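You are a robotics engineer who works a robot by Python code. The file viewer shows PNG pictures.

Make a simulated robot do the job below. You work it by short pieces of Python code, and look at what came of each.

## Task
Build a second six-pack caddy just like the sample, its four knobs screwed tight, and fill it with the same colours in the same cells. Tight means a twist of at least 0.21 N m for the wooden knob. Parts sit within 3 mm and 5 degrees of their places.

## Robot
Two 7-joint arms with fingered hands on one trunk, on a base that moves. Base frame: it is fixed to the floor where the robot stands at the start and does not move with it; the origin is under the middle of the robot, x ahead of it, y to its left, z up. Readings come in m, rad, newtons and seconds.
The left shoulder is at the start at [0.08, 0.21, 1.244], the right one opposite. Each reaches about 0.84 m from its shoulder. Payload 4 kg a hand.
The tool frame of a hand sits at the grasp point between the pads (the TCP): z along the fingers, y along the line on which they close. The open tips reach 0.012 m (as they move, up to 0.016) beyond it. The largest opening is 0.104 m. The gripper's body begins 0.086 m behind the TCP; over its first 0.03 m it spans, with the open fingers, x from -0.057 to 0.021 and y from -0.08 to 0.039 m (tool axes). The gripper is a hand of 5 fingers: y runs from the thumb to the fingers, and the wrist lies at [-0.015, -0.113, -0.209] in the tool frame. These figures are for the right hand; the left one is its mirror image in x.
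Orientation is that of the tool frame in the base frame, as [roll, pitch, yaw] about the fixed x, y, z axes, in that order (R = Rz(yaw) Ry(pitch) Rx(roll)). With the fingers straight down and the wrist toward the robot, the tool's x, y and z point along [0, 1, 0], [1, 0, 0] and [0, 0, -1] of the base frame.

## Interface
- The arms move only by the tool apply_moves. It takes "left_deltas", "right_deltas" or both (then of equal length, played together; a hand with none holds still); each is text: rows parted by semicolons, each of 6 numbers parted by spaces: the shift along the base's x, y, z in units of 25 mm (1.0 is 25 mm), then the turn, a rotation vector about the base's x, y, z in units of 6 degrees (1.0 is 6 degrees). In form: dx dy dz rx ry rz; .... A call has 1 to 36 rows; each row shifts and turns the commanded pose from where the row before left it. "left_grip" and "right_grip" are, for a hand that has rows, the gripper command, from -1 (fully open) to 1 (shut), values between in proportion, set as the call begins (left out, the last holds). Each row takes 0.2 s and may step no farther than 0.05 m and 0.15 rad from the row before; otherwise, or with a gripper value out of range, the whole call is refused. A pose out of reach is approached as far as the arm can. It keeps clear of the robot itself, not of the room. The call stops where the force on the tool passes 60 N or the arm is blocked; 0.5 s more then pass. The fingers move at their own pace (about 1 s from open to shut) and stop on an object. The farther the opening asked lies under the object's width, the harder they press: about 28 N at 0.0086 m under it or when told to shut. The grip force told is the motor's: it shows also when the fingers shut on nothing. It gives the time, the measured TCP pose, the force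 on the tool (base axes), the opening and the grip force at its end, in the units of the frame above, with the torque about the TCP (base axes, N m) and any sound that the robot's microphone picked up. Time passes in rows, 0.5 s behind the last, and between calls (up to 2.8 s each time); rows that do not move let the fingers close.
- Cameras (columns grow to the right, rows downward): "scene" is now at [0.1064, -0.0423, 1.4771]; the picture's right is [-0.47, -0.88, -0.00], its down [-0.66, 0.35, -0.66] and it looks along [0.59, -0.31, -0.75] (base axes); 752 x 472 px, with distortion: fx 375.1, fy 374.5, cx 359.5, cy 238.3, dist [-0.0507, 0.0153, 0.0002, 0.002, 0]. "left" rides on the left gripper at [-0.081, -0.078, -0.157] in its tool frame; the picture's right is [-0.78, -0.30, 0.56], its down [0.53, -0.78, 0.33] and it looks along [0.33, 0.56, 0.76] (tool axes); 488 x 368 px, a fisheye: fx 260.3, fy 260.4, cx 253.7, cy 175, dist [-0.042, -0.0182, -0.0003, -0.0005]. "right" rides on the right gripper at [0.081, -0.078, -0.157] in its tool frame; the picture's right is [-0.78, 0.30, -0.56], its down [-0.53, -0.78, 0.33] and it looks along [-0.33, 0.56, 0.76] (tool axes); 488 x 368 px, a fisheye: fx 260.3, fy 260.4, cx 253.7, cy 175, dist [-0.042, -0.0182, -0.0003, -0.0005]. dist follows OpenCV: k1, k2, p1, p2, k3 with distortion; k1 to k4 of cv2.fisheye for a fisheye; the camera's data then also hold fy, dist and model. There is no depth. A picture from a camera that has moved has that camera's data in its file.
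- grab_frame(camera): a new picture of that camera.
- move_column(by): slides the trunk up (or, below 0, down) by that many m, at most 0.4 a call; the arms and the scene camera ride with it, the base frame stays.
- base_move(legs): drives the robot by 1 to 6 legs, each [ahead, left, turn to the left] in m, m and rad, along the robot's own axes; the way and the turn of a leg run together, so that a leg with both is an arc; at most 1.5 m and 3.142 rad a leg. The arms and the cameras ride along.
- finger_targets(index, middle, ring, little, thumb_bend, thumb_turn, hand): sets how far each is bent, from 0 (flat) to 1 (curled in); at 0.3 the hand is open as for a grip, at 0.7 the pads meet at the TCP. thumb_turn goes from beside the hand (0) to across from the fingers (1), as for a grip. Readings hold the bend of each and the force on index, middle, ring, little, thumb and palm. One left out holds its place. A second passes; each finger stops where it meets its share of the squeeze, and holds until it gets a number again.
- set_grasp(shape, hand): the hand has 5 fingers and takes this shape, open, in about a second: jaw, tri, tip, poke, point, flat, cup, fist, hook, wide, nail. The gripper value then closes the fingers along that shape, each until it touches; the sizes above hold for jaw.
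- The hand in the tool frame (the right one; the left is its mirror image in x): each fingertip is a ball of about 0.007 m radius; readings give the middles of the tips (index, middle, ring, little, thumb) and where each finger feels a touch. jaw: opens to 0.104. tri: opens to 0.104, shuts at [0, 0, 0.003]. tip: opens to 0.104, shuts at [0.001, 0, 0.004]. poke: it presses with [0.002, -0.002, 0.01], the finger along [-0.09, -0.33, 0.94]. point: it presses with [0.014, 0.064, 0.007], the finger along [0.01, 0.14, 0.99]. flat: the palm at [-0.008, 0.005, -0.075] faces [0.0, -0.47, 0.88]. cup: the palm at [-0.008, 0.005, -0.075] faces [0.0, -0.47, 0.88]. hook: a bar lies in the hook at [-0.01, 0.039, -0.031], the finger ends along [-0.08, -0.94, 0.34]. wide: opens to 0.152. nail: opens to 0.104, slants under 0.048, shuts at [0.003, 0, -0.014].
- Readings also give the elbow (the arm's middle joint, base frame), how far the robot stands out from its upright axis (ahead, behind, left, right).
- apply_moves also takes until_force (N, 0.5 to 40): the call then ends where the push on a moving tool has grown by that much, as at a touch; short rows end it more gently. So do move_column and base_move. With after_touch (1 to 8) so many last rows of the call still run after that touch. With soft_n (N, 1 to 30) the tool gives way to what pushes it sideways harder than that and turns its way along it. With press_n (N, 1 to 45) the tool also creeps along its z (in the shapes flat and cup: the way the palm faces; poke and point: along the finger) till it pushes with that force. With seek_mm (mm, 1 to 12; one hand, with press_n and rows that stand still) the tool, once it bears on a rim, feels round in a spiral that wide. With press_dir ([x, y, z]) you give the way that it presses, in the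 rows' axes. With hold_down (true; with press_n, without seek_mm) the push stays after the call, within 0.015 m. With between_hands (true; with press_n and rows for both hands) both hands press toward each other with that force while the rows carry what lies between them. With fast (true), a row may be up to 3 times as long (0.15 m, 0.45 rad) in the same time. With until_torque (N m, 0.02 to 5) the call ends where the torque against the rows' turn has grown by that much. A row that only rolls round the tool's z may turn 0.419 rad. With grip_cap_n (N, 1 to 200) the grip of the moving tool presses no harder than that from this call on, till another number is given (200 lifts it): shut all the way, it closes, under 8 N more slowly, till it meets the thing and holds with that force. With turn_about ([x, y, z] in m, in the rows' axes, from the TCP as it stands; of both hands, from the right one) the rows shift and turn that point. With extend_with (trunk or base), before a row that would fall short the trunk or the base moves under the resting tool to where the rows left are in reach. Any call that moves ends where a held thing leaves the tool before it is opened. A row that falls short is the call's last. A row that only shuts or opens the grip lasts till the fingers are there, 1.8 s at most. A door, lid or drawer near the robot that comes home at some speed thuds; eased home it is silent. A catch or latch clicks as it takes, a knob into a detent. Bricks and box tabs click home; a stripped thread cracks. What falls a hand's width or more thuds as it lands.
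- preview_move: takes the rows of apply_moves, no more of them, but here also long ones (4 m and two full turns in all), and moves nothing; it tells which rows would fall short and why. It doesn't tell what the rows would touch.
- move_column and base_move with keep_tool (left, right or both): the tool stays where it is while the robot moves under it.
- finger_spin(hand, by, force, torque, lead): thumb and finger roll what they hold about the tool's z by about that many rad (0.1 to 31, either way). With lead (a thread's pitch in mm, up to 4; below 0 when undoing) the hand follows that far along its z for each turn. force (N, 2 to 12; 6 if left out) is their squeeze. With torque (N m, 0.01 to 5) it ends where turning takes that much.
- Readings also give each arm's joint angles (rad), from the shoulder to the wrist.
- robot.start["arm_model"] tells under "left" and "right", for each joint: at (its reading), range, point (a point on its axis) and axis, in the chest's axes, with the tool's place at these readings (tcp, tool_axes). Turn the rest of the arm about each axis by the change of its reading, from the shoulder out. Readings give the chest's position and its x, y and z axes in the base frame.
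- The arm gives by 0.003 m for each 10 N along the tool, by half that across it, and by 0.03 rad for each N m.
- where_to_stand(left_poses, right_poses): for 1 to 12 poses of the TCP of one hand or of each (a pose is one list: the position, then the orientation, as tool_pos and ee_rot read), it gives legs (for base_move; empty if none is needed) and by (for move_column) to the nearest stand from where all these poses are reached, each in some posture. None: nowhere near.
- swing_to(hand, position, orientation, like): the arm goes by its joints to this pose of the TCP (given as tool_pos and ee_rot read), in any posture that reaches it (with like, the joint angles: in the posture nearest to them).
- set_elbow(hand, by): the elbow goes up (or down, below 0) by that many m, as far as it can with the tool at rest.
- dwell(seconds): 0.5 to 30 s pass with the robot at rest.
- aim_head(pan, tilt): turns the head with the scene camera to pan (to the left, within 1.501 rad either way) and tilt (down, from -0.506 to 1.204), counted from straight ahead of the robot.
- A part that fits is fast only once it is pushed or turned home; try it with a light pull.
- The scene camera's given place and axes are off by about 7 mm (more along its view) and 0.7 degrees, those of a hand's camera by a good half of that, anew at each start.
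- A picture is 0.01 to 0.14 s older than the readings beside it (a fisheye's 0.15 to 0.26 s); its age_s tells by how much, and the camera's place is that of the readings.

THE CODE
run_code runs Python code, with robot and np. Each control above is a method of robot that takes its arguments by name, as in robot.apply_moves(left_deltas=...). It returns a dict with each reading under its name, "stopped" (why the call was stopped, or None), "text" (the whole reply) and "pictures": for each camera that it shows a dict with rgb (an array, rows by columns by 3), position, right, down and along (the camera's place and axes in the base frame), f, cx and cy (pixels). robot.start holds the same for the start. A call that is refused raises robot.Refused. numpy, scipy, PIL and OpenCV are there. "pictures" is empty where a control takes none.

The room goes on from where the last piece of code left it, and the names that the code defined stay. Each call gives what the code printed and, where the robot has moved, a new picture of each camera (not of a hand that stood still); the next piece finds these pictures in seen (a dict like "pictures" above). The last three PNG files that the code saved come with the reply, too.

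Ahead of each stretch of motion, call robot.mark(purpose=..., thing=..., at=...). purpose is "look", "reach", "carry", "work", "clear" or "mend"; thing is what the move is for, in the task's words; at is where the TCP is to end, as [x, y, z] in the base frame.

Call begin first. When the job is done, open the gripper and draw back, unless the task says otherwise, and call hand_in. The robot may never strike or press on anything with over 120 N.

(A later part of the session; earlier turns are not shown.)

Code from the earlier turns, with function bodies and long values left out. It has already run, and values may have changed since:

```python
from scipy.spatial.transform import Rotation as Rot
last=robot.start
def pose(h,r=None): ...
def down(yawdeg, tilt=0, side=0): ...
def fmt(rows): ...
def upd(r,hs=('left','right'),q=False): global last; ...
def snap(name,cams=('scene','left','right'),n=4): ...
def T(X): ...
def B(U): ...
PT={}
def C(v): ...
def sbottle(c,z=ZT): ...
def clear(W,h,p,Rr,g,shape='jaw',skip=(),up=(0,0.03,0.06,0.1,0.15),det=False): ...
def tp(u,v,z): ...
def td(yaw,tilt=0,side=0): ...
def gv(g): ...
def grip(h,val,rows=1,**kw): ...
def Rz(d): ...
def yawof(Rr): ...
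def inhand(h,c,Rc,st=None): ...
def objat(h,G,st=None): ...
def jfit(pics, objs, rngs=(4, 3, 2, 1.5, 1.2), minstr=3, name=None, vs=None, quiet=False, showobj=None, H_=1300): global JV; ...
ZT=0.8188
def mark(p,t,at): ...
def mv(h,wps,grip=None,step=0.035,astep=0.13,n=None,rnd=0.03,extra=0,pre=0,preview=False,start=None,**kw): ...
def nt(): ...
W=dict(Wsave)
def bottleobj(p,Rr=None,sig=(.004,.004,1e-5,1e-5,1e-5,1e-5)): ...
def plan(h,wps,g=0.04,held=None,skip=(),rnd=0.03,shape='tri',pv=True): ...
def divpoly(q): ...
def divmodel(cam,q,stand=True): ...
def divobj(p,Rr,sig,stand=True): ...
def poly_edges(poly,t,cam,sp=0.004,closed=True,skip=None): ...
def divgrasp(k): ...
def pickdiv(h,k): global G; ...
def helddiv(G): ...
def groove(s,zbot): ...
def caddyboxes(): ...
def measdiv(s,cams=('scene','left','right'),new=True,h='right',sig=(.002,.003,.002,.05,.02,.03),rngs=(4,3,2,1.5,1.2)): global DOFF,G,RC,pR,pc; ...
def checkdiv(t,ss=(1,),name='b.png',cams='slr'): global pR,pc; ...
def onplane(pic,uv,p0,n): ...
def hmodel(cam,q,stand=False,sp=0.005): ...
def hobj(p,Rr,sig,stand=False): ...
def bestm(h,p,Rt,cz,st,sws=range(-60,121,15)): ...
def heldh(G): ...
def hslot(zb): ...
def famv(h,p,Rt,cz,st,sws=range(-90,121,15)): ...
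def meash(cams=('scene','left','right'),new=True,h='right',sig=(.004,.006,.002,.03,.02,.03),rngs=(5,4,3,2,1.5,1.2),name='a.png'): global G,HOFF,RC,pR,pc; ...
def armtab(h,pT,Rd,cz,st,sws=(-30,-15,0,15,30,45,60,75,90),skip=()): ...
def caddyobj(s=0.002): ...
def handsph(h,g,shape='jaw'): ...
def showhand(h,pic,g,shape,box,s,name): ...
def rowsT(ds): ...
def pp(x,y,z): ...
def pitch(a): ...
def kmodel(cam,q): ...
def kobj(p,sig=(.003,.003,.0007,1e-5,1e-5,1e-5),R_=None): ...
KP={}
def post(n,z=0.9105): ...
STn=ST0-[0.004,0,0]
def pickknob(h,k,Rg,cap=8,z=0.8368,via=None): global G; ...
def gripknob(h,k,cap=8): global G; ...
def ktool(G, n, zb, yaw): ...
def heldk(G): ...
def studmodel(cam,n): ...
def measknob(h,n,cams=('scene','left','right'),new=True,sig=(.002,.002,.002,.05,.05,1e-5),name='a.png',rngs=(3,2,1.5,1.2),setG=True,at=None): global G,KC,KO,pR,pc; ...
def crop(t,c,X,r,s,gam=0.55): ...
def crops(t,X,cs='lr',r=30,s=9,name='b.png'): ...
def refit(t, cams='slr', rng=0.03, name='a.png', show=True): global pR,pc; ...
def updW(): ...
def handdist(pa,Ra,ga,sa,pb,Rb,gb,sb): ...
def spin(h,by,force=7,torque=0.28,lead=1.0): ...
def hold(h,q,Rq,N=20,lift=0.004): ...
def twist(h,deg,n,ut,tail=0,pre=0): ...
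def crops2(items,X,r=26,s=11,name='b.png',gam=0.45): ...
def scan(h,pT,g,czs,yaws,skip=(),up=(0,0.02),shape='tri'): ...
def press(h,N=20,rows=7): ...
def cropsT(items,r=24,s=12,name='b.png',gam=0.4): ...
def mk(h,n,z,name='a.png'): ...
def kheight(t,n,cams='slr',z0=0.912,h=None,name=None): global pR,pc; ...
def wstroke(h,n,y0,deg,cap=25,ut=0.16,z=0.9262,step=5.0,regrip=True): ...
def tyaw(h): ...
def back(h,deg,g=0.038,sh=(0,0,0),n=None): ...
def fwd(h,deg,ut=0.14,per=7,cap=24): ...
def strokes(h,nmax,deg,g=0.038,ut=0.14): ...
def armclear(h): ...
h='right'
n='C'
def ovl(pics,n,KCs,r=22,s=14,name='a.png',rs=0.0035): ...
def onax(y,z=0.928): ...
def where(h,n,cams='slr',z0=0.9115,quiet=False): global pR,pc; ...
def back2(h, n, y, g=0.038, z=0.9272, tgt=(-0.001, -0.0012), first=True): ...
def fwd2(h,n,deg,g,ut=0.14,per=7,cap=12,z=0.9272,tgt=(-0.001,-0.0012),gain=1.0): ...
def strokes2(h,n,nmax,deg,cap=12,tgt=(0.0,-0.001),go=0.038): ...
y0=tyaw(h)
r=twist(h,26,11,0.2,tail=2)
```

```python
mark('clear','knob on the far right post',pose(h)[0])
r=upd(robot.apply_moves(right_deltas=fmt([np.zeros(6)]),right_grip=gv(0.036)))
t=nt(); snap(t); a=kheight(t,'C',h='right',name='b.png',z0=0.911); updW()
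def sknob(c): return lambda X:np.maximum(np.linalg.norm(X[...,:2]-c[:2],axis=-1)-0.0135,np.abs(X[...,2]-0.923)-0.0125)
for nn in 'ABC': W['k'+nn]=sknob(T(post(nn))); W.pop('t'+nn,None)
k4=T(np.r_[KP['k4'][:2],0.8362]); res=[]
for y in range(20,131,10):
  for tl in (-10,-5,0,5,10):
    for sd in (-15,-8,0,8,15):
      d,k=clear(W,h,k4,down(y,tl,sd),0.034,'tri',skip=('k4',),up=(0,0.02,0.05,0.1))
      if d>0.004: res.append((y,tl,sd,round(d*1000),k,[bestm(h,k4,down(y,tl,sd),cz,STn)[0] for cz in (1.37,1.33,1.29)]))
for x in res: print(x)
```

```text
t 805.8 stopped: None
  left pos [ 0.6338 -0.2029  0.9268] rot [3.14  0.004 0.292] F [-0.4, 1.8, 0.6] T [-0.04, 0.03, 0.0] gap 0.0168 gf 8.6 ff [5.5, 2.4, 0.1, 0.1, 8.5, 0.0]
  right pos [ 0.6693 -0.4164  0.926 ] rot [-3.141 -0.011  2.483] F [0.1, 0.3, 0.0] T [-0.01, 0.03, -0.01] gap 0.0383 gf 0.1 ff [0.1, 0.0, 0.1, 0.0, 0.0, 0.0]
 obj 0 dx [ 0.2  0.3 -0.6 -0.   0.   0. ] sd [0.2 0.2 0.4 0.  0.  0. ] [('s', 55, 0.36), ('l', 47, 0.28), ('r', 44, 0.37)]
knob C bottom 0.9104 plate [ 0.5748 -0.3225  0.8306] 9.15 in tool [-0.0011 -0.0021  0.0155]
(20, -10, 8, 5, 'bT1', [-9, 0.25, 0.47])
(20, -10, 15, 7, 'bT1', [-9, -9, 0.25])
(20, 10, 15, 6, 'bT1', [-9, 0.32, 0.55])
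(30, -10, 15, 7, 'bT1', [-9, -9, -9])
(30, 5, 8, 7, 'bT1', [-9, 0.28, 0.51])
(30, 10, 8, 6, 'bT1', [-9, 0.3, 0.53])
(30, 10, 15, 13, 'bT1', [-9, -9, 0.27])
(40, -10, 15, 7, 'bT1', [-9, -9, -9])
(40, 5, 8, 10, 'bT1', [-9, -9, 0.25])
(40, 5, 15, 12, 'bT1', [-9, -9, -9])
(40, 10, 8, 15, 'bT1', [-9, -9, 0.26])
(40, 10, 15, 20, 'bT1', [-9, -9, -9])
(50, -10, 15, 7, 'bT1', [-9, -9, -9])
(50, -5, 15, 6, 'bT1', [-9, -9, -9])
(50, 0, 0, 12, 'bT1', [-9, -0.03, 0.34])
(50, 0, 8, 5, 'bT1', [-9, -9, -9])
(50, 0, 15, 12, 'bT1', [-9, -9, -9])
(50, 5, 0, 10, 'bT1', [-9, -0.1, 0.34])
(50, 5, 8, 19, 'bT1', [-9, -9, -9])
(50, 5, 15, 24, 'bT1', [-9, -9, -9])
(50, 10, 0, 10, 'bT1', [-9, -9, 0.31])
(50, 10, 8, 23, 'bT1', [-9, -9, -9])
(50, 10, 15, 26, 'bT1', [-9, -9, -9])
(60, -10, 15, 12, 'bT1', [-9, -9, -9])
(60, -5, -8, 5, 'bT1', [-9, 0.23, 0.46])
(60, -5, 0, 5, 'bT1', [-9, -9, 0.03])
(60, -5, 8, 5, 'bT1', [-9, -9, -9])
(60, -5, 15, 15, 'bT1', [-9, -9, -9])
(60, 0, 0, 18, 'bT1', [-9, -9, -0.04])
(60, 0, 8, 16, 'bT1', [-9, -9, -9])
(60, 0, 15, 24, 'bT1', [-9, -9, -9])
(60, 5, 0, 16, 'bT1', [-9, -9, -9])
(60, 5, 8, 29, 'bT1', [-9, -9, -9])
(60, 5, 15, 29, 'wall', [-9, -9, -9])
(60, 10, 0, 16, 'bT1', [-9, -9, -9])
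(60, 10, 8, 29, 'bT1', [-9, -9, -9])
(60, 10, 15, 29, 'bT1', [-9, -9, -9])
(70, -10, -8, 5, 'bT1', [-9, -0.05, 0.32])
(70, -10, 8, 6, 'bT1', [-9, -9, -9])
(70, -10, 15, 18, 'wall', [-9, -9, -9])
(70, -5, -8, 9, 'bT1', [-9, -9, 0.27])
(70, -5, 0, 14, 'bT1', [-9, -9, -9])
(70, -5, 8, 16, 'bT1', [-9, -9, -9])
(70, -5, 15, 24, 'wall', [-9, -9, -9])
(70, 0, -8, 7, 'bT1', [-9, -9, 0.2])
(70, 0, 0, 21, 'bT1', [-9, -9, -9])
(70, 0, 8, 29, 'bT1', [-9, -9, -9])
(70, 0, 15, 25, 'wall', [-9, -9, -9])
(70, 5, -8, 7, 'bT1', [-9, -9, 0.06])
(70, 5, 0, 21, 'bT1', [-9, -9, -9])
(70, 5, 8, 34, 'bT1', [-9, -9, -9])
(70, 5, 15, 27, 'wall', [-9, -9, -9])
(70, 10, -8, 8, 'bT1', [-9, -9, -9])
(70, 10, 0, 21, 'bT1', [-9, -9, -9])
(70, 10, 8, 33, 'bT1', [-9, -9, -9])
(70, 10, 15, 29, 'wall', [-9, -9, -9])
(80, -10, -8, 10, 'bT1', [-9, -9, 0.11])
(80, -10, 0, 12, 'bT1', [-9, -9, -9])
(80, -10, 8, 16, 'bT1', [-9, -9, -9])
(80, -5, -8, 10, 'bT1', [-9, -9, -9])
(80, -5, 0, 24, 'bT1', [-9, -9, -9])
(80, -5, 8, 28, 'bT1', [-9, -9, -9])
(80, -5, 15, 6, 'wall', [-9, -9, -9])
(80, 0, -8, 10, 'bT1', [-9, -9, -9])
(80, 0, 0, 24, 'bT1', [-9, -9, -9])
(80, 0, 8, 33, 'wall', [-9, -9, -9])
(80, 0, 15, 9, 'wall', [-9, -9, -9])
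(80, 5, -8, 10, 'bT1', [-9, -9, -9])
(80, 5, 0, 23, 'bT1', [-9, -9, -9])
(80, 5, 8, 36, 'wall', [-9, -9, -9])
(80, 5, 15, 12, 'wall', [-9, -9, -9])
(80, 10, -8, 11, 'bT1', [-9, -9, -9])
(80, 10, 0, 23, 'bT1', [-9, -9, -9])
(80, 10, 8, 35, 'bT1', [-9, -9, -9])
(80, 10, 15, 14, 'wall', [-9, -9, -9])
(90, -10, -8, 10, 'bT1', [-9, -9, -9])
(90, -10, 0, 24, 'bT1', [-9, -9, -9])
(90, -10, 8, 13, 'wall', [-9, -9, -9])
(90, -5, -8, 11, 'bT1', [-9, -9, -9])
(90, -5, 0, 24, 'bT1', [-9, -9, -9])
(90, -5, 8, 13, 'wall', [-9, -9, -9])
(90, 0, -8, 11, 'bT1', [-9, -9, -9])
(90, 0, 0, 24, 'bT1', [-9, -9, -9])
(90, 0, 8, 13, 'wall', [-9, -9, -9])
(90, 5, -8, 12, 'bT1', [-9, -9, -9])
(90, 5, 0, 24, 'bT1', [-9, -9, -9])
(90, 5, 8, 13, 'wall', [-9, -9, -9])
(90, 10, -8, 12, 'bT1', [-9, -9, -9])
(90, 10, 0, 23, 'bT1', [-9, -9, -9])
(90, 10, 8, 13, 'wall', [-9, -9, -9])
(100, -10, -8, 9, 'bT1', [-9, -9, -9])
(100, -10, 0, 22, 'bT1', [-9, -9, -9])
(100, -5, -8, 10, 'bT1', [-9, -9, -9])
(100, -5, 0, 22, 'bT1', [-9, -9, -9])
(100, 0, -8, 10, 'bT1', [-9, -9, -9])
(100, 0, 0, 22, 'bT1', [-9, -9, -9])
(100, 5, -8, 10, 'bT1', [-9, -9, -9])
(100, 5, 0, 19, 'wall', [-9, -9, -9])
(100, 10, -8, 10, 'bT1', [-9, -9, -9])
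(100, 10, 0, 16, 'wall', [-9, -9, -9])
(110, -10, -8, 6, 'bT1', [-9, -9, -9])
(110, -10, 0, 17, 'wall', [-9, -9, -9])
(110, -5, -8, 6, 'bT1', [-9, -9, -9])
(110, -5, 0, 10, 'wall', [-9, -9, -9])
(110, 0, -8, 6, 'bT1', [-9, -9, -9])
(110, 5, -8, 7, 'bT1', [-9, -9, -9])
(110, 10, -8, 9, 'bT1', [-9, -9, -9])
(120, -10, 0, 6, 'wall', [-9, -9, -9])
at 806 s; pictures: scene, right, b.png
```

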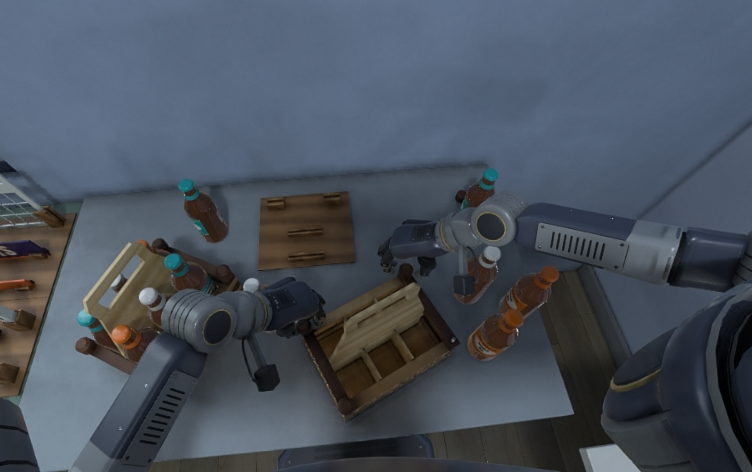

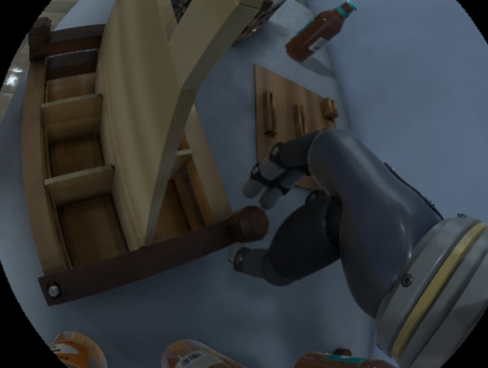

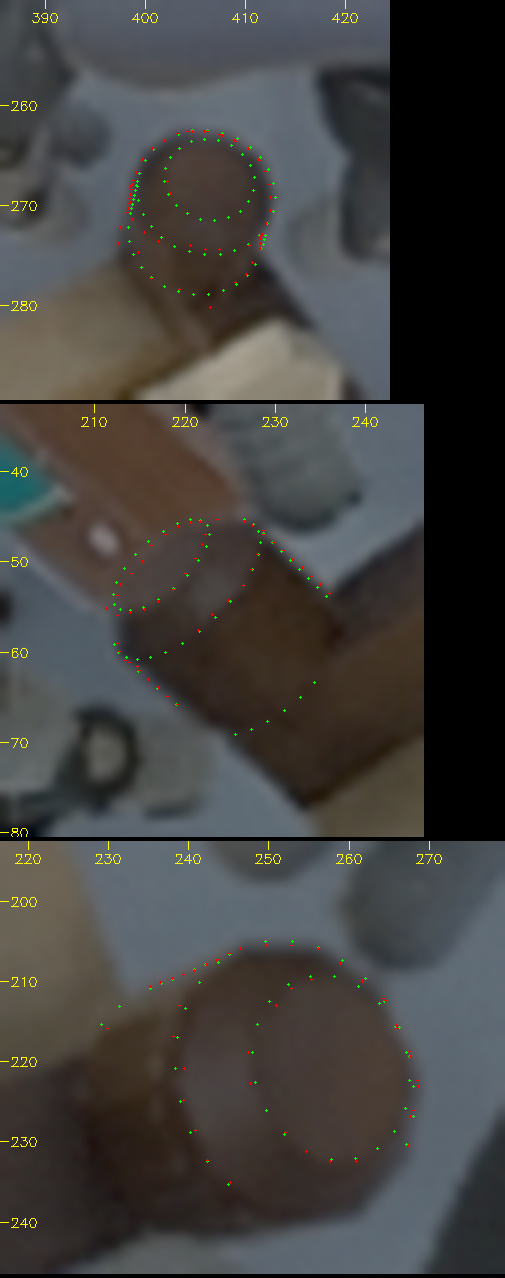

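```python
for cz in (1.29,1.27,1.25,1.23):
  for y,tl,sd in ((50,0,0),(55,0,0),(60,0,0),(65,0,0),(55,3,2)):
    print(cz,y,tl,sd,clear(W,h,k4,down(y,tl,sd),0.034,'tri',skip=('k4',),up=(0,0.02,0.05,0.1),det=True)[0],armtab(h,k4,down(y,tl,sd),cz,STn,sws=(0,30,45,60,75,90)))
pl=T(pose('left')[0])
for cz in (1.37,1.29,1.25): print('left',cz,armtab('left',pl,down(tyaw('left')),cz,STn,sws=(-15,0,15,30,45,60,75)))
D=T(post('D',0.9272))
for cz in (1.37,1.30,1.27):
  for y in (30,45,60,90,120,150): print('D',cz,y,clear(W,h,D,down(y),0.036,'tri',skip=('tD','cp8'),det=True,up=(0,))[:2],armtab(h,D,down(y),cz,STn,sws=(15,30,45,60,75,90)))
```

```text
1.29 50 0 0 (12, 'bT1') 0:41bO1/0.34 30:42bO1/0.34 45:50bO1/0.34 60:52bT1/0.34 75:52bT1/0.34 90:52bT1/0.34
1.29 55 0 0 (14, 'bT1') 0:47bT1/0.20 30:51bT1/0.20 45:52bT1/0.20 60:54bT1/0.20 75:56bT1/0.20 90:57bT1/0.20
1.29 60 0 0 (18, 'bT1') 0:53bT1/-0.04 30:54bT1/-0.04 45:55bT1/-0.04 60:55bT1/-0.04 75:56bT1/-0.04 90:56bT1/-0.04
1.29 65 0 0 (19, 'bT1') out of reach
1.29 55 3 2 (18, 'bT1') 0:56bT1/0.02 30:58bT1/0.02 45:59bT1/0.02 60:60bT1/0.02 75:61bT1/0.02 90:61bT1/0.02
1.27 50 0 0 (12, 'bT1') 0:18bO2/0.44 30:25bO1/0.44 45:35bO1/0.44 60:49bO1/0.44 75:52bT1/0.44 90:52bT1/0.44
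1.27 55 0 0 (14, 'bT1') 0:36bO2/0.33 30:36bO1/0.33 45:44bO1/0.33 60:54bT1/0.33 75:56bT1/0.33 90:58bT1/0.33
1.27 60 0 0 (18, 'bT1') 0:48bT1/0.18 30:53bO1/0.18 45:55bT1/0.18 60:56bT1/0.18 75:58bT1/0.18 90:59bT1/0.18
1.27 65 0 0 (19, 'bT1') out of reach
1.27 55 3 2 (18, 'bT1') 0:43bO1/0.21 30:44bO1/0.21 45:50bO1/0.21 60:58bO1/0.21 75:63bT1/0.21 90:64bT1/0.21
1.25 50 0 0 (12, 'bT1') 0:-1bO2/0.52 30:10bO1/0.52 45:21bO1/0.52 60:38bO1/0.52 75:52bT1/0.52 90:52bT1/0.52
1.25 55 0 0 (14, 'bT1') 0:14bO2/0.42 30:19bO1/0.42 45:29bO1/0.42 60:43bO1/0.42 75:57bT1/0.42 90:58bT1/0.42
1.25 60 0 0 (18, 'bT1') 0:30bO1/0.30 30:29bO1/0.30 45:38bO1/0.30 60:51bO1/0.30 75:58bT1/0.30 90:60bT1/0.30
1.25 65 0 0 (19, 'bT1') 0:46bO1/0.14 30:47bO1/0.14 45:53bO1/0.14 60:58bT1/0.14 75:59bT1/0.14 90:60bT1/0.14
1.25 55 3 2 (18, 'bT1') 0:24bO1/0.33 30:24bO1/0.33 45:33bO1/0.33 60:45bO1/0.33 75:59bO1/0.33 90:65bT1/0.33
1.23 50 0 0 (12, 'bT1') 0:-18bO2/0.58 30:-3bO1/0.58 45:9bO1/0.58 60:28bO1/0.58 75:50bO1/0.58 90:52bT1/0.58
1.23 55 0 0 (14, 'bT1') 0:-3bO2/0.49 30:2bO1/0.49 45:16bO1/0.49 60:33bO1/0.49 75:52bO1/0.49 90:58bT1/0.49
1.23 60 0 0 (18, 'bT1') 0:12bO1/0.39 30:9bO1/0.39 45:21bO1/0.39 60:37bO1/0.39 75:55bO1/0.39 90:61bT1/0.39
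1.23 65 0 0 (19, 'bT1') 0:22bO1/0.26 30:22bO1/0.26 45:31bO1/0.26 60:43bO1/0.26 75:58bO1/0.26 90:62bT1/0.26
1.23 55 3 2 (18, 'bT1') 0:6bO1/0.41 30:6bO1/0.41 45:18bO1/0.41 60:34bO1/0.41 75:51bO1/0.41 90:66bT1/0.41
left 1.37 -15:111bW2/0.60 0:111bW2/0.60 15:111bW2/0.60 30:111bW2/0.54 45:111bW2/0.25 60:111bW2/0.26 75:102sampleH/0.24
left 1.29 -15:111bW2/0.38 0:111bW2/0.38 15:111bW2/0.38 30:109sampleB/0.35 45:92sampleB/0.38 60:88sampleB/0.38 75:80sampleH/0.38
left 1.25 -15:111bW2/0.27 0:111bW2/0.30 15:109sample/0.30 30:92sampleB/0.30 45:74sampleB/0.30 60:70sampleB/0.30 75:66sampleH/0.30
D 1.37 30 [(11, 'bO2'), (16, 'chandle')] 15:110bO2/0.43 30:110bO2/0.43 45:110bO2/0.35 60:110bO2/0.25 75:110bO2/0.14 90:110bO2/0.04
D 1.37 45 [(13, 'bO2'), (17, 'chandle')] 15:100bO2/0.48 30:100bO2/0.48 45:100bO2/0.41 60:100bO2/0.29 75:100bO2/0.16 90:100bO2/0.04
D 1.37 60 [(14, 'bO2'), (18, 'chandle')] 15:93bO2/0.47 30:93bO2/0.54 45:93bO2/0.47 60:93bO2/0.33 75:93bO2/0.18 90:93bO2/0.03
D 1.37 90 [(12, 'bO2'), (22, 'chandle')] 15:83bO2/0.18 30:86bO2/0.35 45:89bO2/0.53 60:89bO2/0.36 75:89bO2/0.19 90:89bO2/0.24
D 1.37 120 [(17, 'bO2'), (19, 'chandle')] 15:70bO2/-0.04 30:78bO2/0.11 45:86bO2/0.29 60:93bW1/0.33 75:93bW1/0.38 90:93bW1/0.38
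D 1.37 150 [(25, 'cp7'), (26, 'chandle')] 15:64bO2/-0.21 30:70bO2/-0.07 45:83bO2/0.10 60:90bW1/0.28 75:90bW1/0.47 90:90bW1/0.44
D 1.3 30 [(11, 'bO2'), (16, 'chandle')] 15:110bO2/0.21 30:110bO2/0.21 45:110bO2/0.21 60:110bO2/0.19 75:110bO2/0.05 90:110bO2/-0.09
D 1.3 45 [(13, 'bO2'), (17, 'chandle')] 15:100bO2/0.27 30:100bO2/0.27 45:100bO2/0.27 60:100bO2/0.23 75:100bO2/0.07 90:100bO2/-0.09
D 1.3 60 [(14, 'bO2'), (18, 'chandle')] 15:92bO2/0.27 30:93bO2/0.34 45:93bO2/0.34 60:93bO2/0.26 75:93bO2/0.08 90:93bO2/-0.01
D 1.3 90 [(12, 'bO2'), (22, 'chandle')] 15:65bO2/-0.01 30:75bO2/0.18 45:83bO2/0.39 60:89bO2/0.29 75:89bO2/0.10 90:89bO2/0.23
D 1.3 120 [(17, 'bO2'), (19, 'chandle')] 15:42bO2/-0.23 30:53bO2/-0.05 45:71bO2/0.16 60:86bO2/0.31 75:93bW1/0.39 90:93bW1/0.49
D 1.3 150 [(25, 'cp7'), (26, 'chandle')] 15:27bO2/-0.41 30:36bO2/-0.24 45:56bO2/-0.05 60:80bO2/0.16 75:90bW1/0.37 90:90bW1/0.56
D 1.27 30 [(11, 'bO2'), (16, 'chandle')] 15:110bO2/0.13 30:110bO2/0.13 45:110bO2/0.13 60:110bO2/0.13 75:110bO2/0.02 90:110bO2/-0.12
D 1.27 45 [(13, 'bO2'), (17, 'chandle')] 15:100bO2/0.19 30:100bO2/0.19 45:100bO2/0.19 60:100bO2/0.19 75:100bO2/0.03 90:100bO2/-0.09
D 1.27 60 [(14, 'bO2'), (18, 'chandle')] 15:87bO2/0.18 30:92bO2/0.27 45:93bO2/0.27 60:93bO2/0.24 75:93bO2/0.04 90:93bO2/-0.01
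D 1.27 90 [(12, 'bO2'), (22, 'chandle')] 15:56bO2/-0.09 30:67bO2/0.11 45:80bO2/0.33 60:88bO2/0.26 75:89bO2/0.12 90:89bO2/0.23
D 1.27 120 [(17, 'bO2'), (19, 'chandle')] 15:26bO2/-0.31 30:42bO2/-0.11 45:62bO2/0.10 60:81bO2/0.32 75:93bW1/0.40 90:93bW1/0.49
D 1.27 150 [(25, 'cp7'), (26, 'chandle')] 15:11bO2/-0.49 30:22bO2/-0.30 45:44bO2/-0.10 60:73bO2/0.11 75:90bW1/0.33 90:90bW1/0.54
at 806 s; pictures: none, as the robot has not moved
```

```python
p,R_=pose(h); Rg=td(57)
pg=np.r_[KP['k4'][:2],0.8362]-np.r_[Rg.apply([0,-0.0008,0])[:2],0]
hv=pg+[0,0,0.175]
w=[(p+[0,0,0.045],R_),(tp(0.83,-0.255,1.01),td(64)),(tp(0.96,-0.33,1.02),td(59)),(hv,Rg)]
ok=plan(h,w,g=0.036,shape='tri',skip=('kC','cp8'),rnd=0.035)
print([ (z,clear(W,h,T(pg)+[0,0,z],down(57),0.036,'tri',skip=('k4',),up=(0,),det=True)[:2]) for z in np.arange(0,0.2,0.025).round(3)])
```

```text
hand clear [(24, 'cp6', 0), (34, 'bT1', 32), (36, 'chandle', 0), (41, 'wall', 37)] of 38
arm clear [(88, 'bW1'), (101, 'chandle'), (120, 'bO1')] end q [ 0.71  1.27 -1.52  0.57  2.01 -1.13 -1.34] elbow [ 0.64 -0.51  1.28]
13 every row is in reach
[(0.0, [(15, 'bT1'), (41, 'wall')]), (0.025, [(20, 'bT1'), (41, 'wall')]), (0.05, [(22, 'bT1'), (41, 'wall')]), (0.075, [(25, 'bT1'), (41, 'wall')]), (0.1, [(29, 'bT1'), (41, 'wall')]), (0.125, [(35, 'bT1'), (41, 'wall')]), (0.15, [(41, 'bT1'), (41, 'wall')]), (0.175, [(41, 'wall'), (44, 'bT1')])]
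at 806 s; pictures: scene
```

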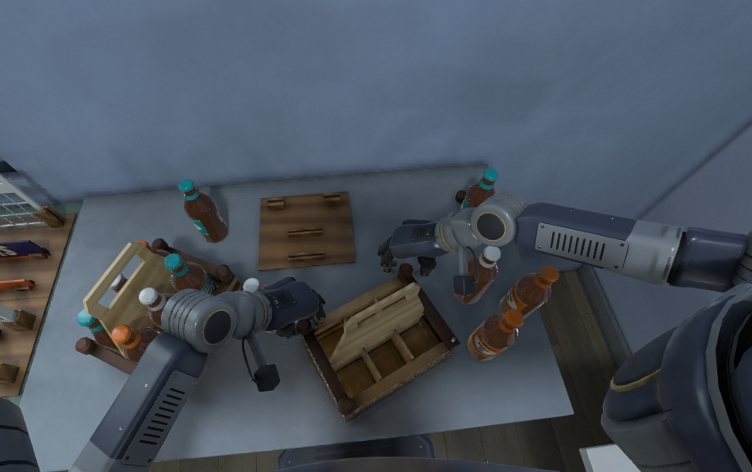

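```python
mark('reach','fourth knob',pg)
r=mv(h,w,rnd=0.035)
print(r['right_joint angles'],r['right_elbow'])
t=nt(); snap(t,('scene','right'),4)
```

```text
t 808.9 stopped: None
  right pos [ 0.8396 -0.6617  1.0128] rot [-3.141 -0.003  2.311] F [0.7, -0.9, -0.4] T [-0.02, 0.01, 0.01] gap 0.0383 gf 0.1 ff [0.1, 0.0, 0.0, 0.0, 0.0, 0.0]
[0.733, 1.278, -1.531, 0.614, 2.007, -1.119, -1.319] [0.4814, -0.6636, 1.2868]
at 809 s; pictures: scene, right
```

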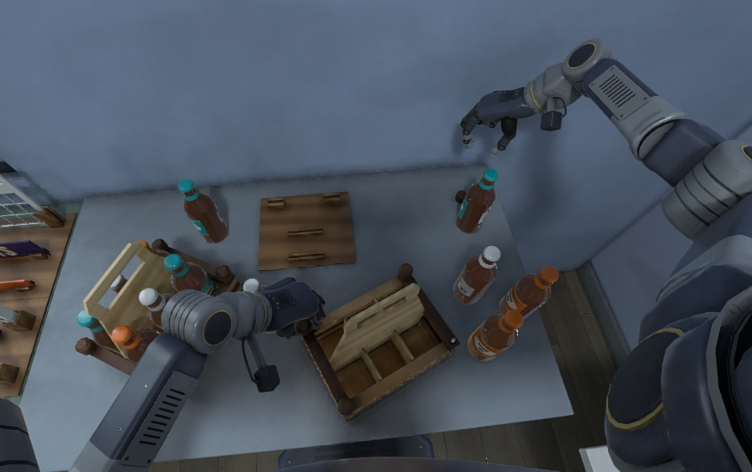

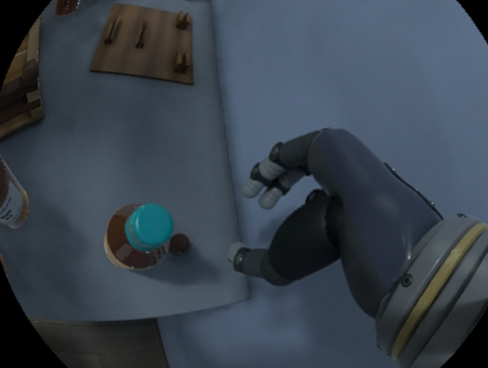

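```python
o=jfit([C(t+'s'),C(t+'r')],[kobj(KP['k4'],(.003,.003,.0005,1e-5,1e-5,1e-5)),bottleobj(np.r_[PT['bT1'][:2],ZT+0.001]),caddyobj(0.001)],minstr=2,name='a.png',showobj=[0,1])
print(T(o[0][0]),T(KP['k4']),T(o[1][0]),T(np.r_[PT['bT1'][:2],0]))
s=handsph(h,0.036,'tri')
for y in (52,57,62):
    X=T(pg)+down(y).apply(s[:,:3]); d=W['bT1'](X)-s[:,3]; i=np.argsort(d)[:6]
    print(y,[(round(d[j]*1e3),s[j].round(3).tolist()) for j in i])
```

```text
obj 0 dx [ 0.3  0.1 -0.2 -0.   0.  -0. ] sd [0.9 0.8 0.5 0.  0.  0. ] [('s', 71, 0.21), ('r', 62, 0.46)]
 obj 1 dx [ 1.5 -1.3 -0.   0.  -0.   0. ] sd [0.7 0.7 0.  0.  0.  0. ] [('s', 72, 0.57), ('r', 54, 0.74)]
 obj 2 dx [ 0.  -0.4  0.  -0.   0.  -0.1] sd [0.7 0.6 0.  0.  0.  0.1] [('s', 1051, 0.33), ('r', 310, 0.52)]
[ 0.9817 -0.4259  0.8196] [ 0.9815 -0.426   0.8198] [ 0.9066 -0.4239  0.8198] [ 0.9048 -0.423   0.    ]
52 [(12, [0.086, -0.084, -0.168, 0.02]), (13, [-0.001, -0.035, -0.11, 0.022]), (15, [0.045, -0.078, -0.164, 0.008]), (16, [0.07, -0.082, -0.168, 0.008]), (16, [0.001, -0.017, -0.101, 0.02]), (17, [0.0, -0.025, -0.078, 0.017])]
57 [(15, [0.086, -0.084, -0.168, 0.02]), (16, [-0.001, -0.035, -0.11, 0.022]), (17, [0.001, -0.017, -0.101, 0.02]), (20, [0.0, -0.025, -0.078, 0.017]), (21, [0.0, -0.03, -0.062, 0.015]), (21, [0.07, -0.082, -0.168, 0.008])]
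62 [(19, [0.001, -0.017, -0.101, 0.02]), (19, [-0.001, -0.035, -0.11, 0.022]), (19, [0.086, -0.084, -0.168, 0.02]), (22, [0.0, -0.025, -0.078, 0.017]), (23, [0.0, -0.03, -0.062, 0.015]), (25, [0.004, 0.0, -0.092, 0.018])]
at 809 s; pictures: a.png
```

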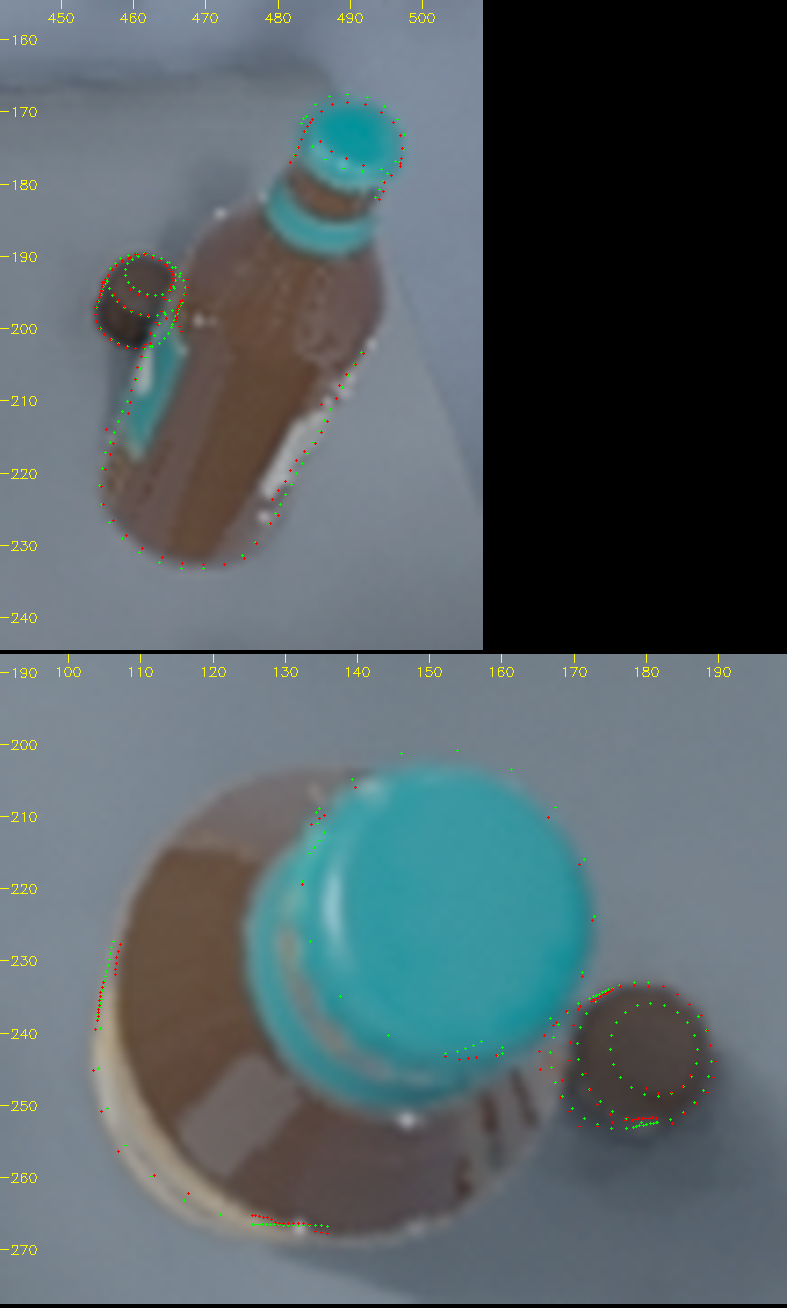

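```python
KP['k4']=o[0][0].copy(); PT['bT1']=np.r_[B(np.array([0.9062,-0.4237,0]))[:2],PT['bT1'][2]] if len(PT['bT1'])>2 else B(np.array([0.9062,-0.4237,0]))[:2]
W['bT1']=sbottle([0.9062,-0.4237])
r=upd(robot.move_column(by=-0.11,keep_tool='left'))
print(r['chest position'],r['left_joint angles'],r['left_elbow'],armclear('left'),armclear('right'),r.get('left_touch'))
t=nt(); snap(t,('scene','right'),4)
o=jfit([C(t+'s'),C(t+'r')],[kobj(KP['k4'],(.002,.002,.0005,1e-5,1e-5,1e-5)),bottleobj(np.r_[PT['bT1'][:2],ZT+0.001]),caddyobj(0.001)],minstr=2,name='a.png',showobj=[0,1])
print(T(o[0][0]),T(KP['k4']),T(o[1][0]),inhand(h,*o[0])[0])
```

```text
t 811.3 stopped: None
  left pos [ 0.6326 -0.2027  0.9294] rot [3.14  0.004 0.292] F [0.0, -0.1, -0.4] T [0.03, -0.01, 0.01] gap 0.0164 gf 8.5 ff [6.7, 2.3, 0.0, 0.1, 8.4, 0.0]
  right pos [ 0.8413 -0.6627  0.9012] rot [-3.14  -0.001  2.309] F [0.0, 0.0, -0.6] T [0.03, -0.01, 0.04] gap 0.0383 gf 0.1 ff [0.0, 0.0, 0.0, 0.0, 0.1, 0.0]
[0.3223, -0.1897, 1.2593] [-1.014, -0.208, 0.721, 2.265, 0.525, -1.555, -0.534] [0.4188, 0.0622, 0.9703] [(114, 'bW2'), (130, 'sample'), (132, 'sampleB')] [(97, 'bT1'), (115, 'bO1'), (154, 'bW1')] [[-0.0077, 0.0111, 0.0031], [0.0072, 0.0109, 0.0018], None, None, [-0.0004, -0.0149, 0.0032]]
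 obj 0 dx [-0.3  0.1 -0.1 -0.   0.  -0. ] sd [0.8 0.7 0.5 0.  0.  0. ] [('s', 59, 0.17), ('r', 51, 0.67)]
 obj 1 dx [-0.6 -0.7 -0.   0.  -0.   0. ] sd [0.6 0.6 0.  0.  0.  0. ] [('s', 68, 0.52), ('r', 51, 0.37)]
 obj 2 dx [-0.3 -0.9  0.  -0.  -0.  -0.1] sd [0.6 0.6 0.  0.  0.  0.1] [('s', 1010, 0.39), ('r', 63, 0.27)]
[ 0.9815 -0.4259  0.8195] [ 0.9817 -0.4259  0.8196] [ 0.9058 -0.4245  0.8198] [0.0012 0.0013 0.0817]
at 811 s; pictures: scene, right, a.png
```

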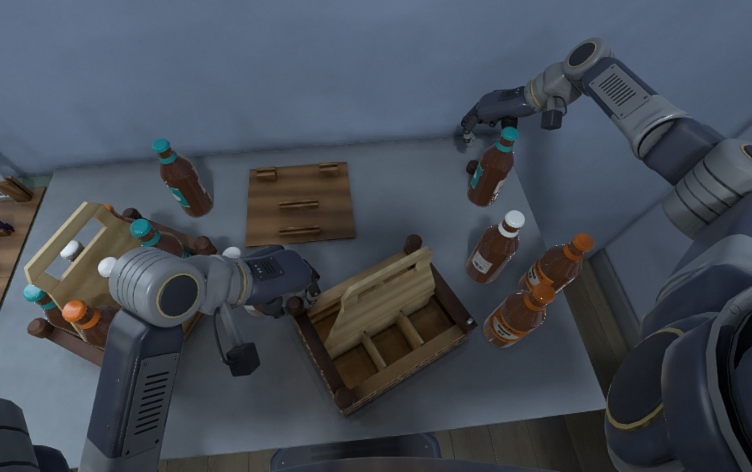

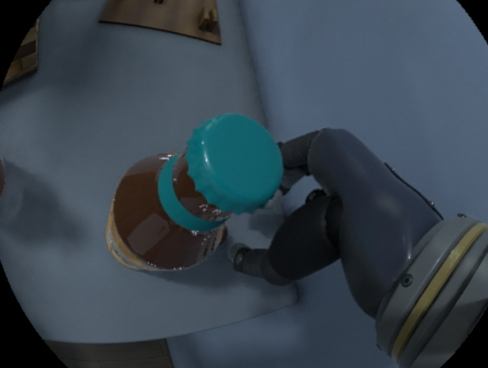

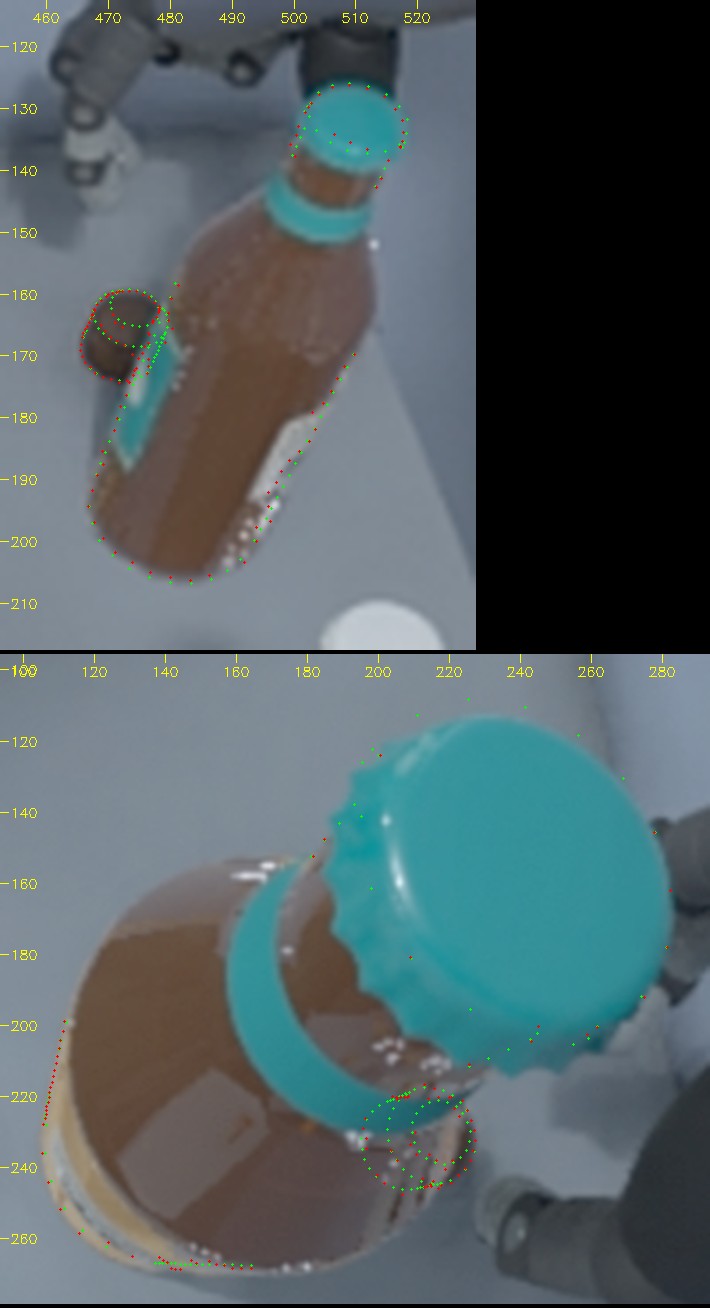

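```python
Rg=td(60)
pg=np.r_[KP['k4'][:2],0.8365]-np.r_[Rg.apply([0,-0.0008,0])[:2],0]
w=[(pg+[0,0,0.035],Rg),(pg,Rg)]
ok=plan(h,w,g=0.036,shape='tri',rnd=0.01)
if ok:
    r=mv(h,w,step=0.012,astep=0.08,until_force=2.5,rnd=0.01)
    if r['stopped'] or max(r[h+'_finger forces'])>1: print('TOUCH',r.get(h+'_touch'))
    else:
        print(pg); r=grip(h,1.0,grip_cap_n=8); print(r.get(h+'_touch'),np.round(r[h+'_fingertips'],4)[[0,1,4]].tolist())
```

```text
hand clear [(3, 'k4', 7), (16, 'bT1', 7), (41, 'wall', 5), (120, 'bW1', 7)] of 8
arm clear [(56, 'bT1'), (75, 'bO1'), (108, 'bW1')] end q [ 0.56  1.18 -1.48  0.28  2.06 -1.14 -1.59] elbow [ 0.66 -0.48  1.14]
3 every row is in reach
t 814.7 stopped: None
  right pos [ 0.8422 -0.6587  0.8379] rot [-3.14  -0.001  2.362] F [-0.6, 0.4, 0.8] T [-0.01, -0.02, -0.01] gap 0.0383 gf 0.0 ff [0.0, 0.0, 0.0, 0.0, 0.1, 0.1]
[ 0.8421 -0.6605  0.8365]
t 816.0 stopped: None
  right pos [ 0.8422 -0.6589  0.838 ] rot [-3.14  -0.001  2.362] F [0.3, 0.2, 0.8] T [0.01, 0.0, -0.01] gap 0.0215 gf 4.5 ff [1.1, 2.3, 0.1, 0.0, 3.5, 0.0]
[[0.0066, 0.0125, 0.0026], [-0.0054, 0.0123, 0.0016], None, None, [0.0015, -0.0141, 0.0031]] [[0.0088, 0.0171, 0.0039], [-0.0085, 0.0157, 0.005], [0.0011, -0.0209, 0.0028]]
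at 816 s; pictures: scene, right
```

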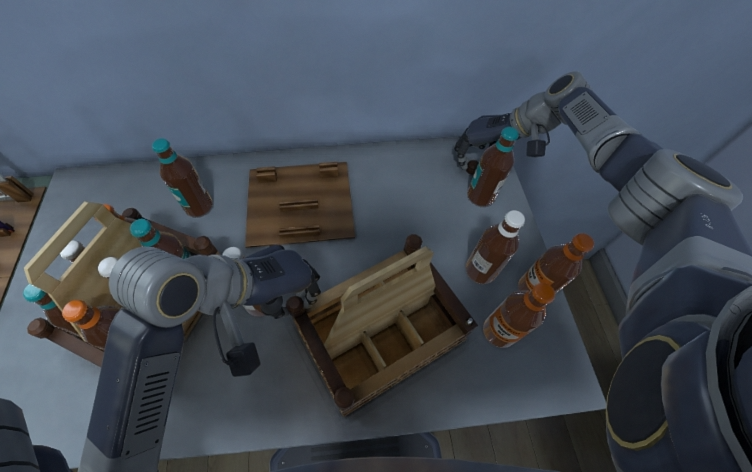

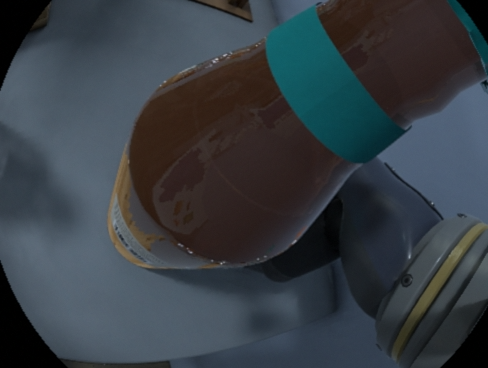

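```python
W.pop('k4',None)
G=(np.array([0.0,-0.001,0.0182]),Rg.inv()*Rot.identity())
print(G[1].apply([0,0,1]))
for cz in (1.41,1.45):
  print('left',cz,armtab('left',pl,down(tyaw('left')),cz,STn,sws=(-15,0,15,30,45,60,75)))
  for y in (30,45,60,90,120,150): print('D',cz,y,armtab(h,D,down(y),cz,STn,sws=(15,30,45,60,75,90)))
print(last['trunk travel left (down, up)'])
```

```text
[ 0.  0. -1.]
left 1.41 -15:111bW2/0.72 0:111bW2/0.72 15:111bW2/0.72 30:111bW2/0.58 45:111bW2/0.28 60:111bW2/0.20 75:111bW2/0.18
D 1.41 30 15:110bO2/0.50 30:110bO2/0.45 45:110bO2/0.38 60:110bO2/0.30 75:110bO2/0.21 90:110bO2/0.11
D 1.41 45 15:100bO2/0.60 30:100bO2/0.54 45:100bO2/0.45 60:100bO2/0.34 75:100bO2/0.22 90:100bO2/0.11
D 1.41 60 15:93bO2/0.58 30:93bO2/0.62 45:93bO2/0.50 60:93bO2/0.37 75:93bO2/0.24 90:93bO2/0.11
D 1.41 90 15:88bO2/0.28 30:89bO2/0.44 45:89bO2/0.57 60:89bO2/0.41 75:89bO2/0.25 90:89bO2/0.22
D 1.41 120 15:83bO2/0.07 30:87bO2/0.21 45:92bO2/0.37 60:93bW1/0.33 75:93bW1/0.39 90:93bW1/0.33
D 1.41 150 15:81bO2/-0.09 30:86bO2/0.03 45:90bW1/0.18 60:90bW1/0.35 75:90bW1/0.51 90:90bW1/0.39
left 1.45 -15:111bW2/0.79 0:111bW2/0.83 15:111bW2/0.79 30:111bW2/0.59 45:111bW2/0.28 60:111bW2/0.17 75:111bW2/0.14
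D 1.45 30 15:110bO2/0.53 30:110bO2/0.49 45:110bO2/0.43 60:110bO2/0.35 75:110bO2/0.27 90:110bO2/0.19
D 1.45 45 15:100bO2/0.63 30:100bO2/0.57 45:100bO2/0.49 60:100bO2/0.39 75:100bO2/0.29 90:100bO2/0.19
D 1.45 60 15:93bO2/0.67 30:93bO2/0.64 45:93bO2/0.54 60:93bO2/0.42 75:93bO2/0.30 90:93bO2/0.19
D 1.45 90 15:89bO2/0.38 30:89bO2/0.53 45:89bO2/0.61 60:89bO2/0.46 75:89bO2/0.32 90:89bO2/0.18
D 1.45 120 15:91bO2/0.17 30:93bO2/0.30 45:93bW1/0.45 60:93bW1/0.32 75:93bW1/0.39 90:93bW1/0.29
D 1.45 150 15:88chandle/0.03 30:90bW1/0.13 45:90bW1/0.27 60:90bW1/0.43 75:90bW1/0.48 90:90bW1/0.36
[-0.635, 0.205]
at 816 s; pictures: none, as the robot has not moved
```

```python
n='D'
mark('carry','fourth knob',post('D',0.931))
r=upd(robot.move_column(by=0.19,keep_tool='left'))
print(r['chest position'],r['left_joint angles'],r['left_elbow'],armclear('left'),armclear('right'),r.get('left_touch'),r.get('right_touch'),np.round(r[h+'_fingertips'],4)[[0,1,4]].tolist())
t=nt(); snap(t)
a,Ra=objat(h,G)
o=jfit([C(t+c) for c in 'slr'],[kobj(a,(.002,.002,.002,.05,.05,1e-5),Ra),caddyobj(0.0015),bottleobj(np.r_[PT['bT1'][:2],ZT+0.001])],name='a.png',showobj=[0],rngs=(3,2,1.5,1.2),minstr=2)
G=inhand(h,*o[0]); pc,pR=o[1]; updW(); print(G[0],G[1].apply([0,0,1]),pc,yawof(pR),T(o[2][0]))
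```

```text
t 819.4 stopped: None
  left pos [ 0.6329 -0.2025  0.9271] rot [3.14  0.004 0.292] F [0.4, 1.7, 0.7] T [0.02, 0.0, 0.02] gap 0.017 gf 8.1 ff [6.5, 2.2, 0.0, 0.1, 8.9, 0.0]
  right pos [ 0.8408 -0.6596  1.0274] rot [-3.138 -0.001  2.362] F [0.1, -0.9, -0.5] T [0.01, 0.0, 0.0] gap 0.0197 gf 7.7 ff [3.2, 4.1, 0.1, 0.0, 7.2, 0.0]
[0.3226, -0.1887, 1.4493] [-1.023, -0.412, 0.504, 1.723, 0.611, -0.819, -0.703] [0.4014, 0.1233, 1.1817] [(112, 'bW2'), (142, 'chandle'), (150, 'sampleB')] [(205, 'bT1'), (253, 'bO1'), (266, 'bW1')] [[-0.008, 0.0103, 0.004], [0.0072, 0.0104, 0.0013], None, None, [-0.0012, -0.0153, 0.003]] [[0.0079, 0.0111, 0.0025], [-0.0076, 0.0111, 0.0026], None, None, [0.0014, -0.0149, 0.0021]] [[0.008, 0.016, 0.0037], [-0.009, 0.0154, 0.0035], [-0.0004, -0.0196, 0.0033]]
 obj 0 dx [ 2.2 -0.8 -1.2 -1.  -0.  -0. ] sd [0.8 0.7 0.6 1.6 1.5 0. ] [('s', 36, 0.19), ('l', 44, 0.28), ('r', 38, 0.23)]
 obj 1 dx [-0.6 -1.4  0.   0.  -0.  -0.1] sd [0.6 0.5 0.  0.  0.  0.1] [('s', 1110, 0.32), ('l', 936, 0.28), ('r', 406, 0.47)]
 obj 2 dx [-1.  -1.4 -0.   0.   0.   0. ] sd [0.6 0.6 0.  0.  0.  0. ] [('s', 73, 0.5), ('l', 45, 0.41), ('r', 65, 0.43)]
[-0.0021 -0.      0.0194] [ 0.0122  0.0122 -0.9999] [ 0.5744 -0.3239  0.8306] 9.086576674068276 [ 0.9056 -0.4253  0.8198]
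at 819 s; pictures: scene, right, a.png
```

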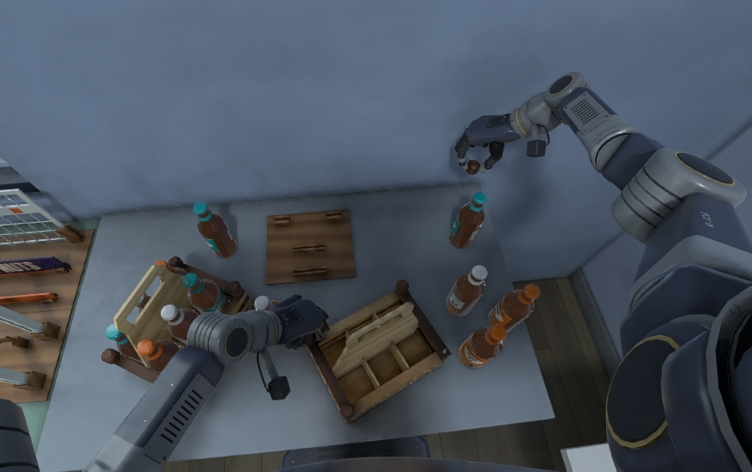

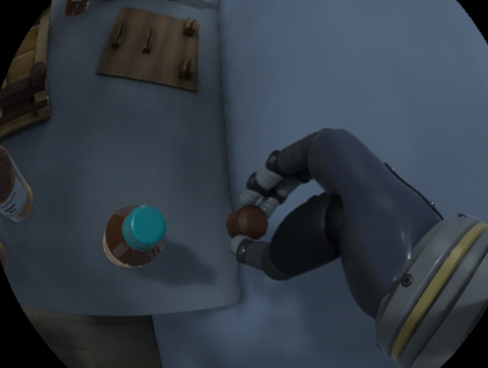

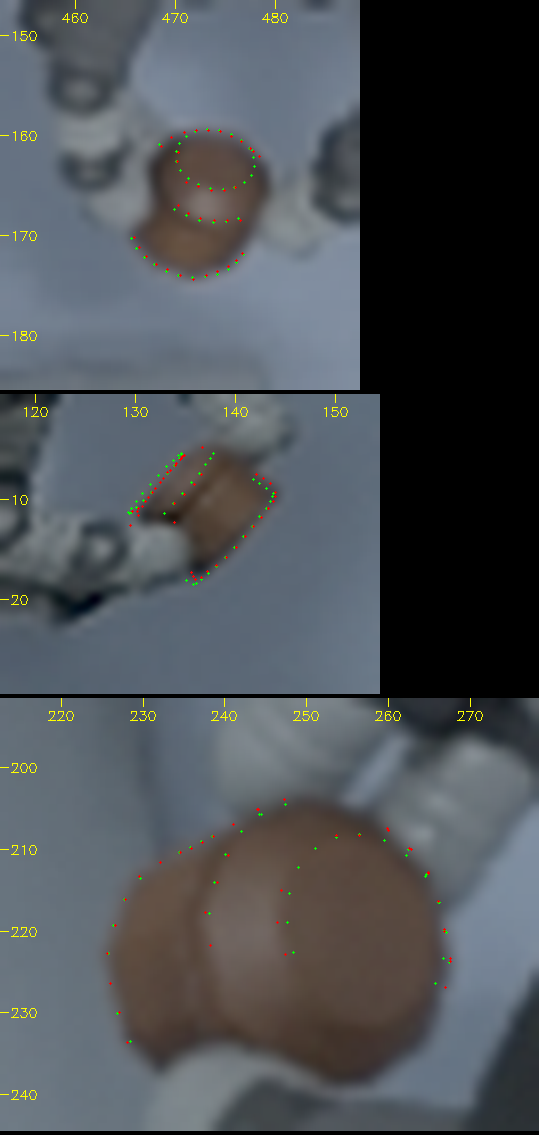

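```python
ks=['bO2','bO1','bW1']
o=jfit([C(t+c) for c in 'slr'],[bottleobj(np.r_[PT[k][:2],ZT+0.001]) for k in ks]+[caddyobj(0.001)],name='a.png',showobj=[0,1,2],rngs=(3,2,1.5,1.2),minstr=2)
for k,x in zip(ks,o): print(k,T(x[0]),T(np.r_[PT[k][:2],0]))
W['tD']=W['tD']; print(T(post('D')))
for y in range(30,171,10): print(y,clear(W,h,T(post('D',0.9272)),down(y),0.038,'tri',skip=('tD','cp8'),det=True,up=(0,0.02,0.05))[:2])
pt,Rt=ktool(G,n,0.931,155); p,R_=pose(h)
w=[(tp(0.88,-0.38,1.07),td(78)),(tp(0.72,-0.36,1.07),td(115)),(pt+[0,0,0.09]+B(np.array([-0.005,-0.012,0]))-B(np.zeros(3)),Rz(-5)*Rt),(pt+[0,0,0.03],Rt),(pt,Rt)]
ok=plan(h,w,g=0.02,shape='tri',held=heldk(G),rnd=0.035)
```

```text
obj 0 dx [ 0.9 -0.7  0.  -0.  -0.  -0. ] sd [0.7 0.9 0.  0.  0.  0. ] [('s', 70, 0.26), ('l', 6, 0.5)]
 obj 1 dx [-0.7  1.   0.  -0.   0.  -0. ] sd [0.8 1.1 0.  0.  0.  0. ] [('s', 69, 0.45), ('l', 3, 0.46)]
 obj 2 dx [ 1.1 -0.1 -0.   0.  -0.  -0. ] sd [0.7 0.8 0.  0.  0.  0. ] [('s', 70, 0.56), ('l', 6, 0.44), ('r', 33, 0.23)]
 obj 3 dx [ 0.  -0.1  0.   0.  -0.   0. ] sd [0.6 0.5 0.  0.  0.  0.1] [('s', 1117, 0.33), ('l', 932, 0.29), ('r', 410, 0.48)]
bO2 [ 0.6152 -0.3777  0.8198] [ 0.6143 -0.3773  0.    ]
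bO1 [ 0.6817 -0.4638  0.8198] [ 0.6826 -0.4646  0.    ]
bW1 [ 0.7335 -0.3756  0.8198] [ 0.7324 -0.3758  0.    ]
[ 0.6116 -0.2994  0.9105]
30 [(9, 'bO2'), (16, 'chandle')]
40 [(13, 'bO2'), (18, 'chandle')]
50 [(12, 'bO2'), (16, 'chandle')]
60 [(13, 'bO2'), (18, 'chandle')]
70 [(13, 'bO2'), (22, 'chandle')]
80 [(11, 'bO2'), (25, 'cp7')]
90 [(10, 'bO2'), (22, 'chandle')]
100 [(11, 'bO2'), (18, 'chandle')]
110 [(12, 'bO2'), (17, 'chandle')]
120 [(15, 'bO2'), (19, 'chandle')]
130 [(19, 'bO2'), (24, 'chandle')]
140 [(23, 'bO2'), (25, 'cp7')]
150 [(25, 'cp7'), (26, 'chandle')]
160 [(25, 'chandle'), (25, 'cp7')]
170 [(20, 'chandle'), (26, 'cp7')]
hand clear [(20, 'tD', 53), (28, 'bT1', 6), (28, 'chandle', 53), (29, 'cp8', 53)] of 54
held clear [(4, 'tD', 53), (16, 'cp8', 53), (21, 'bT1', 7), (33, 'bO2', 53)]
arm clear [(100, 'chandle'), (112, 'bW1'), (141, 'bO2')] end q [ 1.03  1.   -2.16  1.51  1.58 -1.35 -2.12] elbow [ 0.55 -0.54  1.3 ]
18 every row is in reach
at 819 s; pictures: scene, a.png
```

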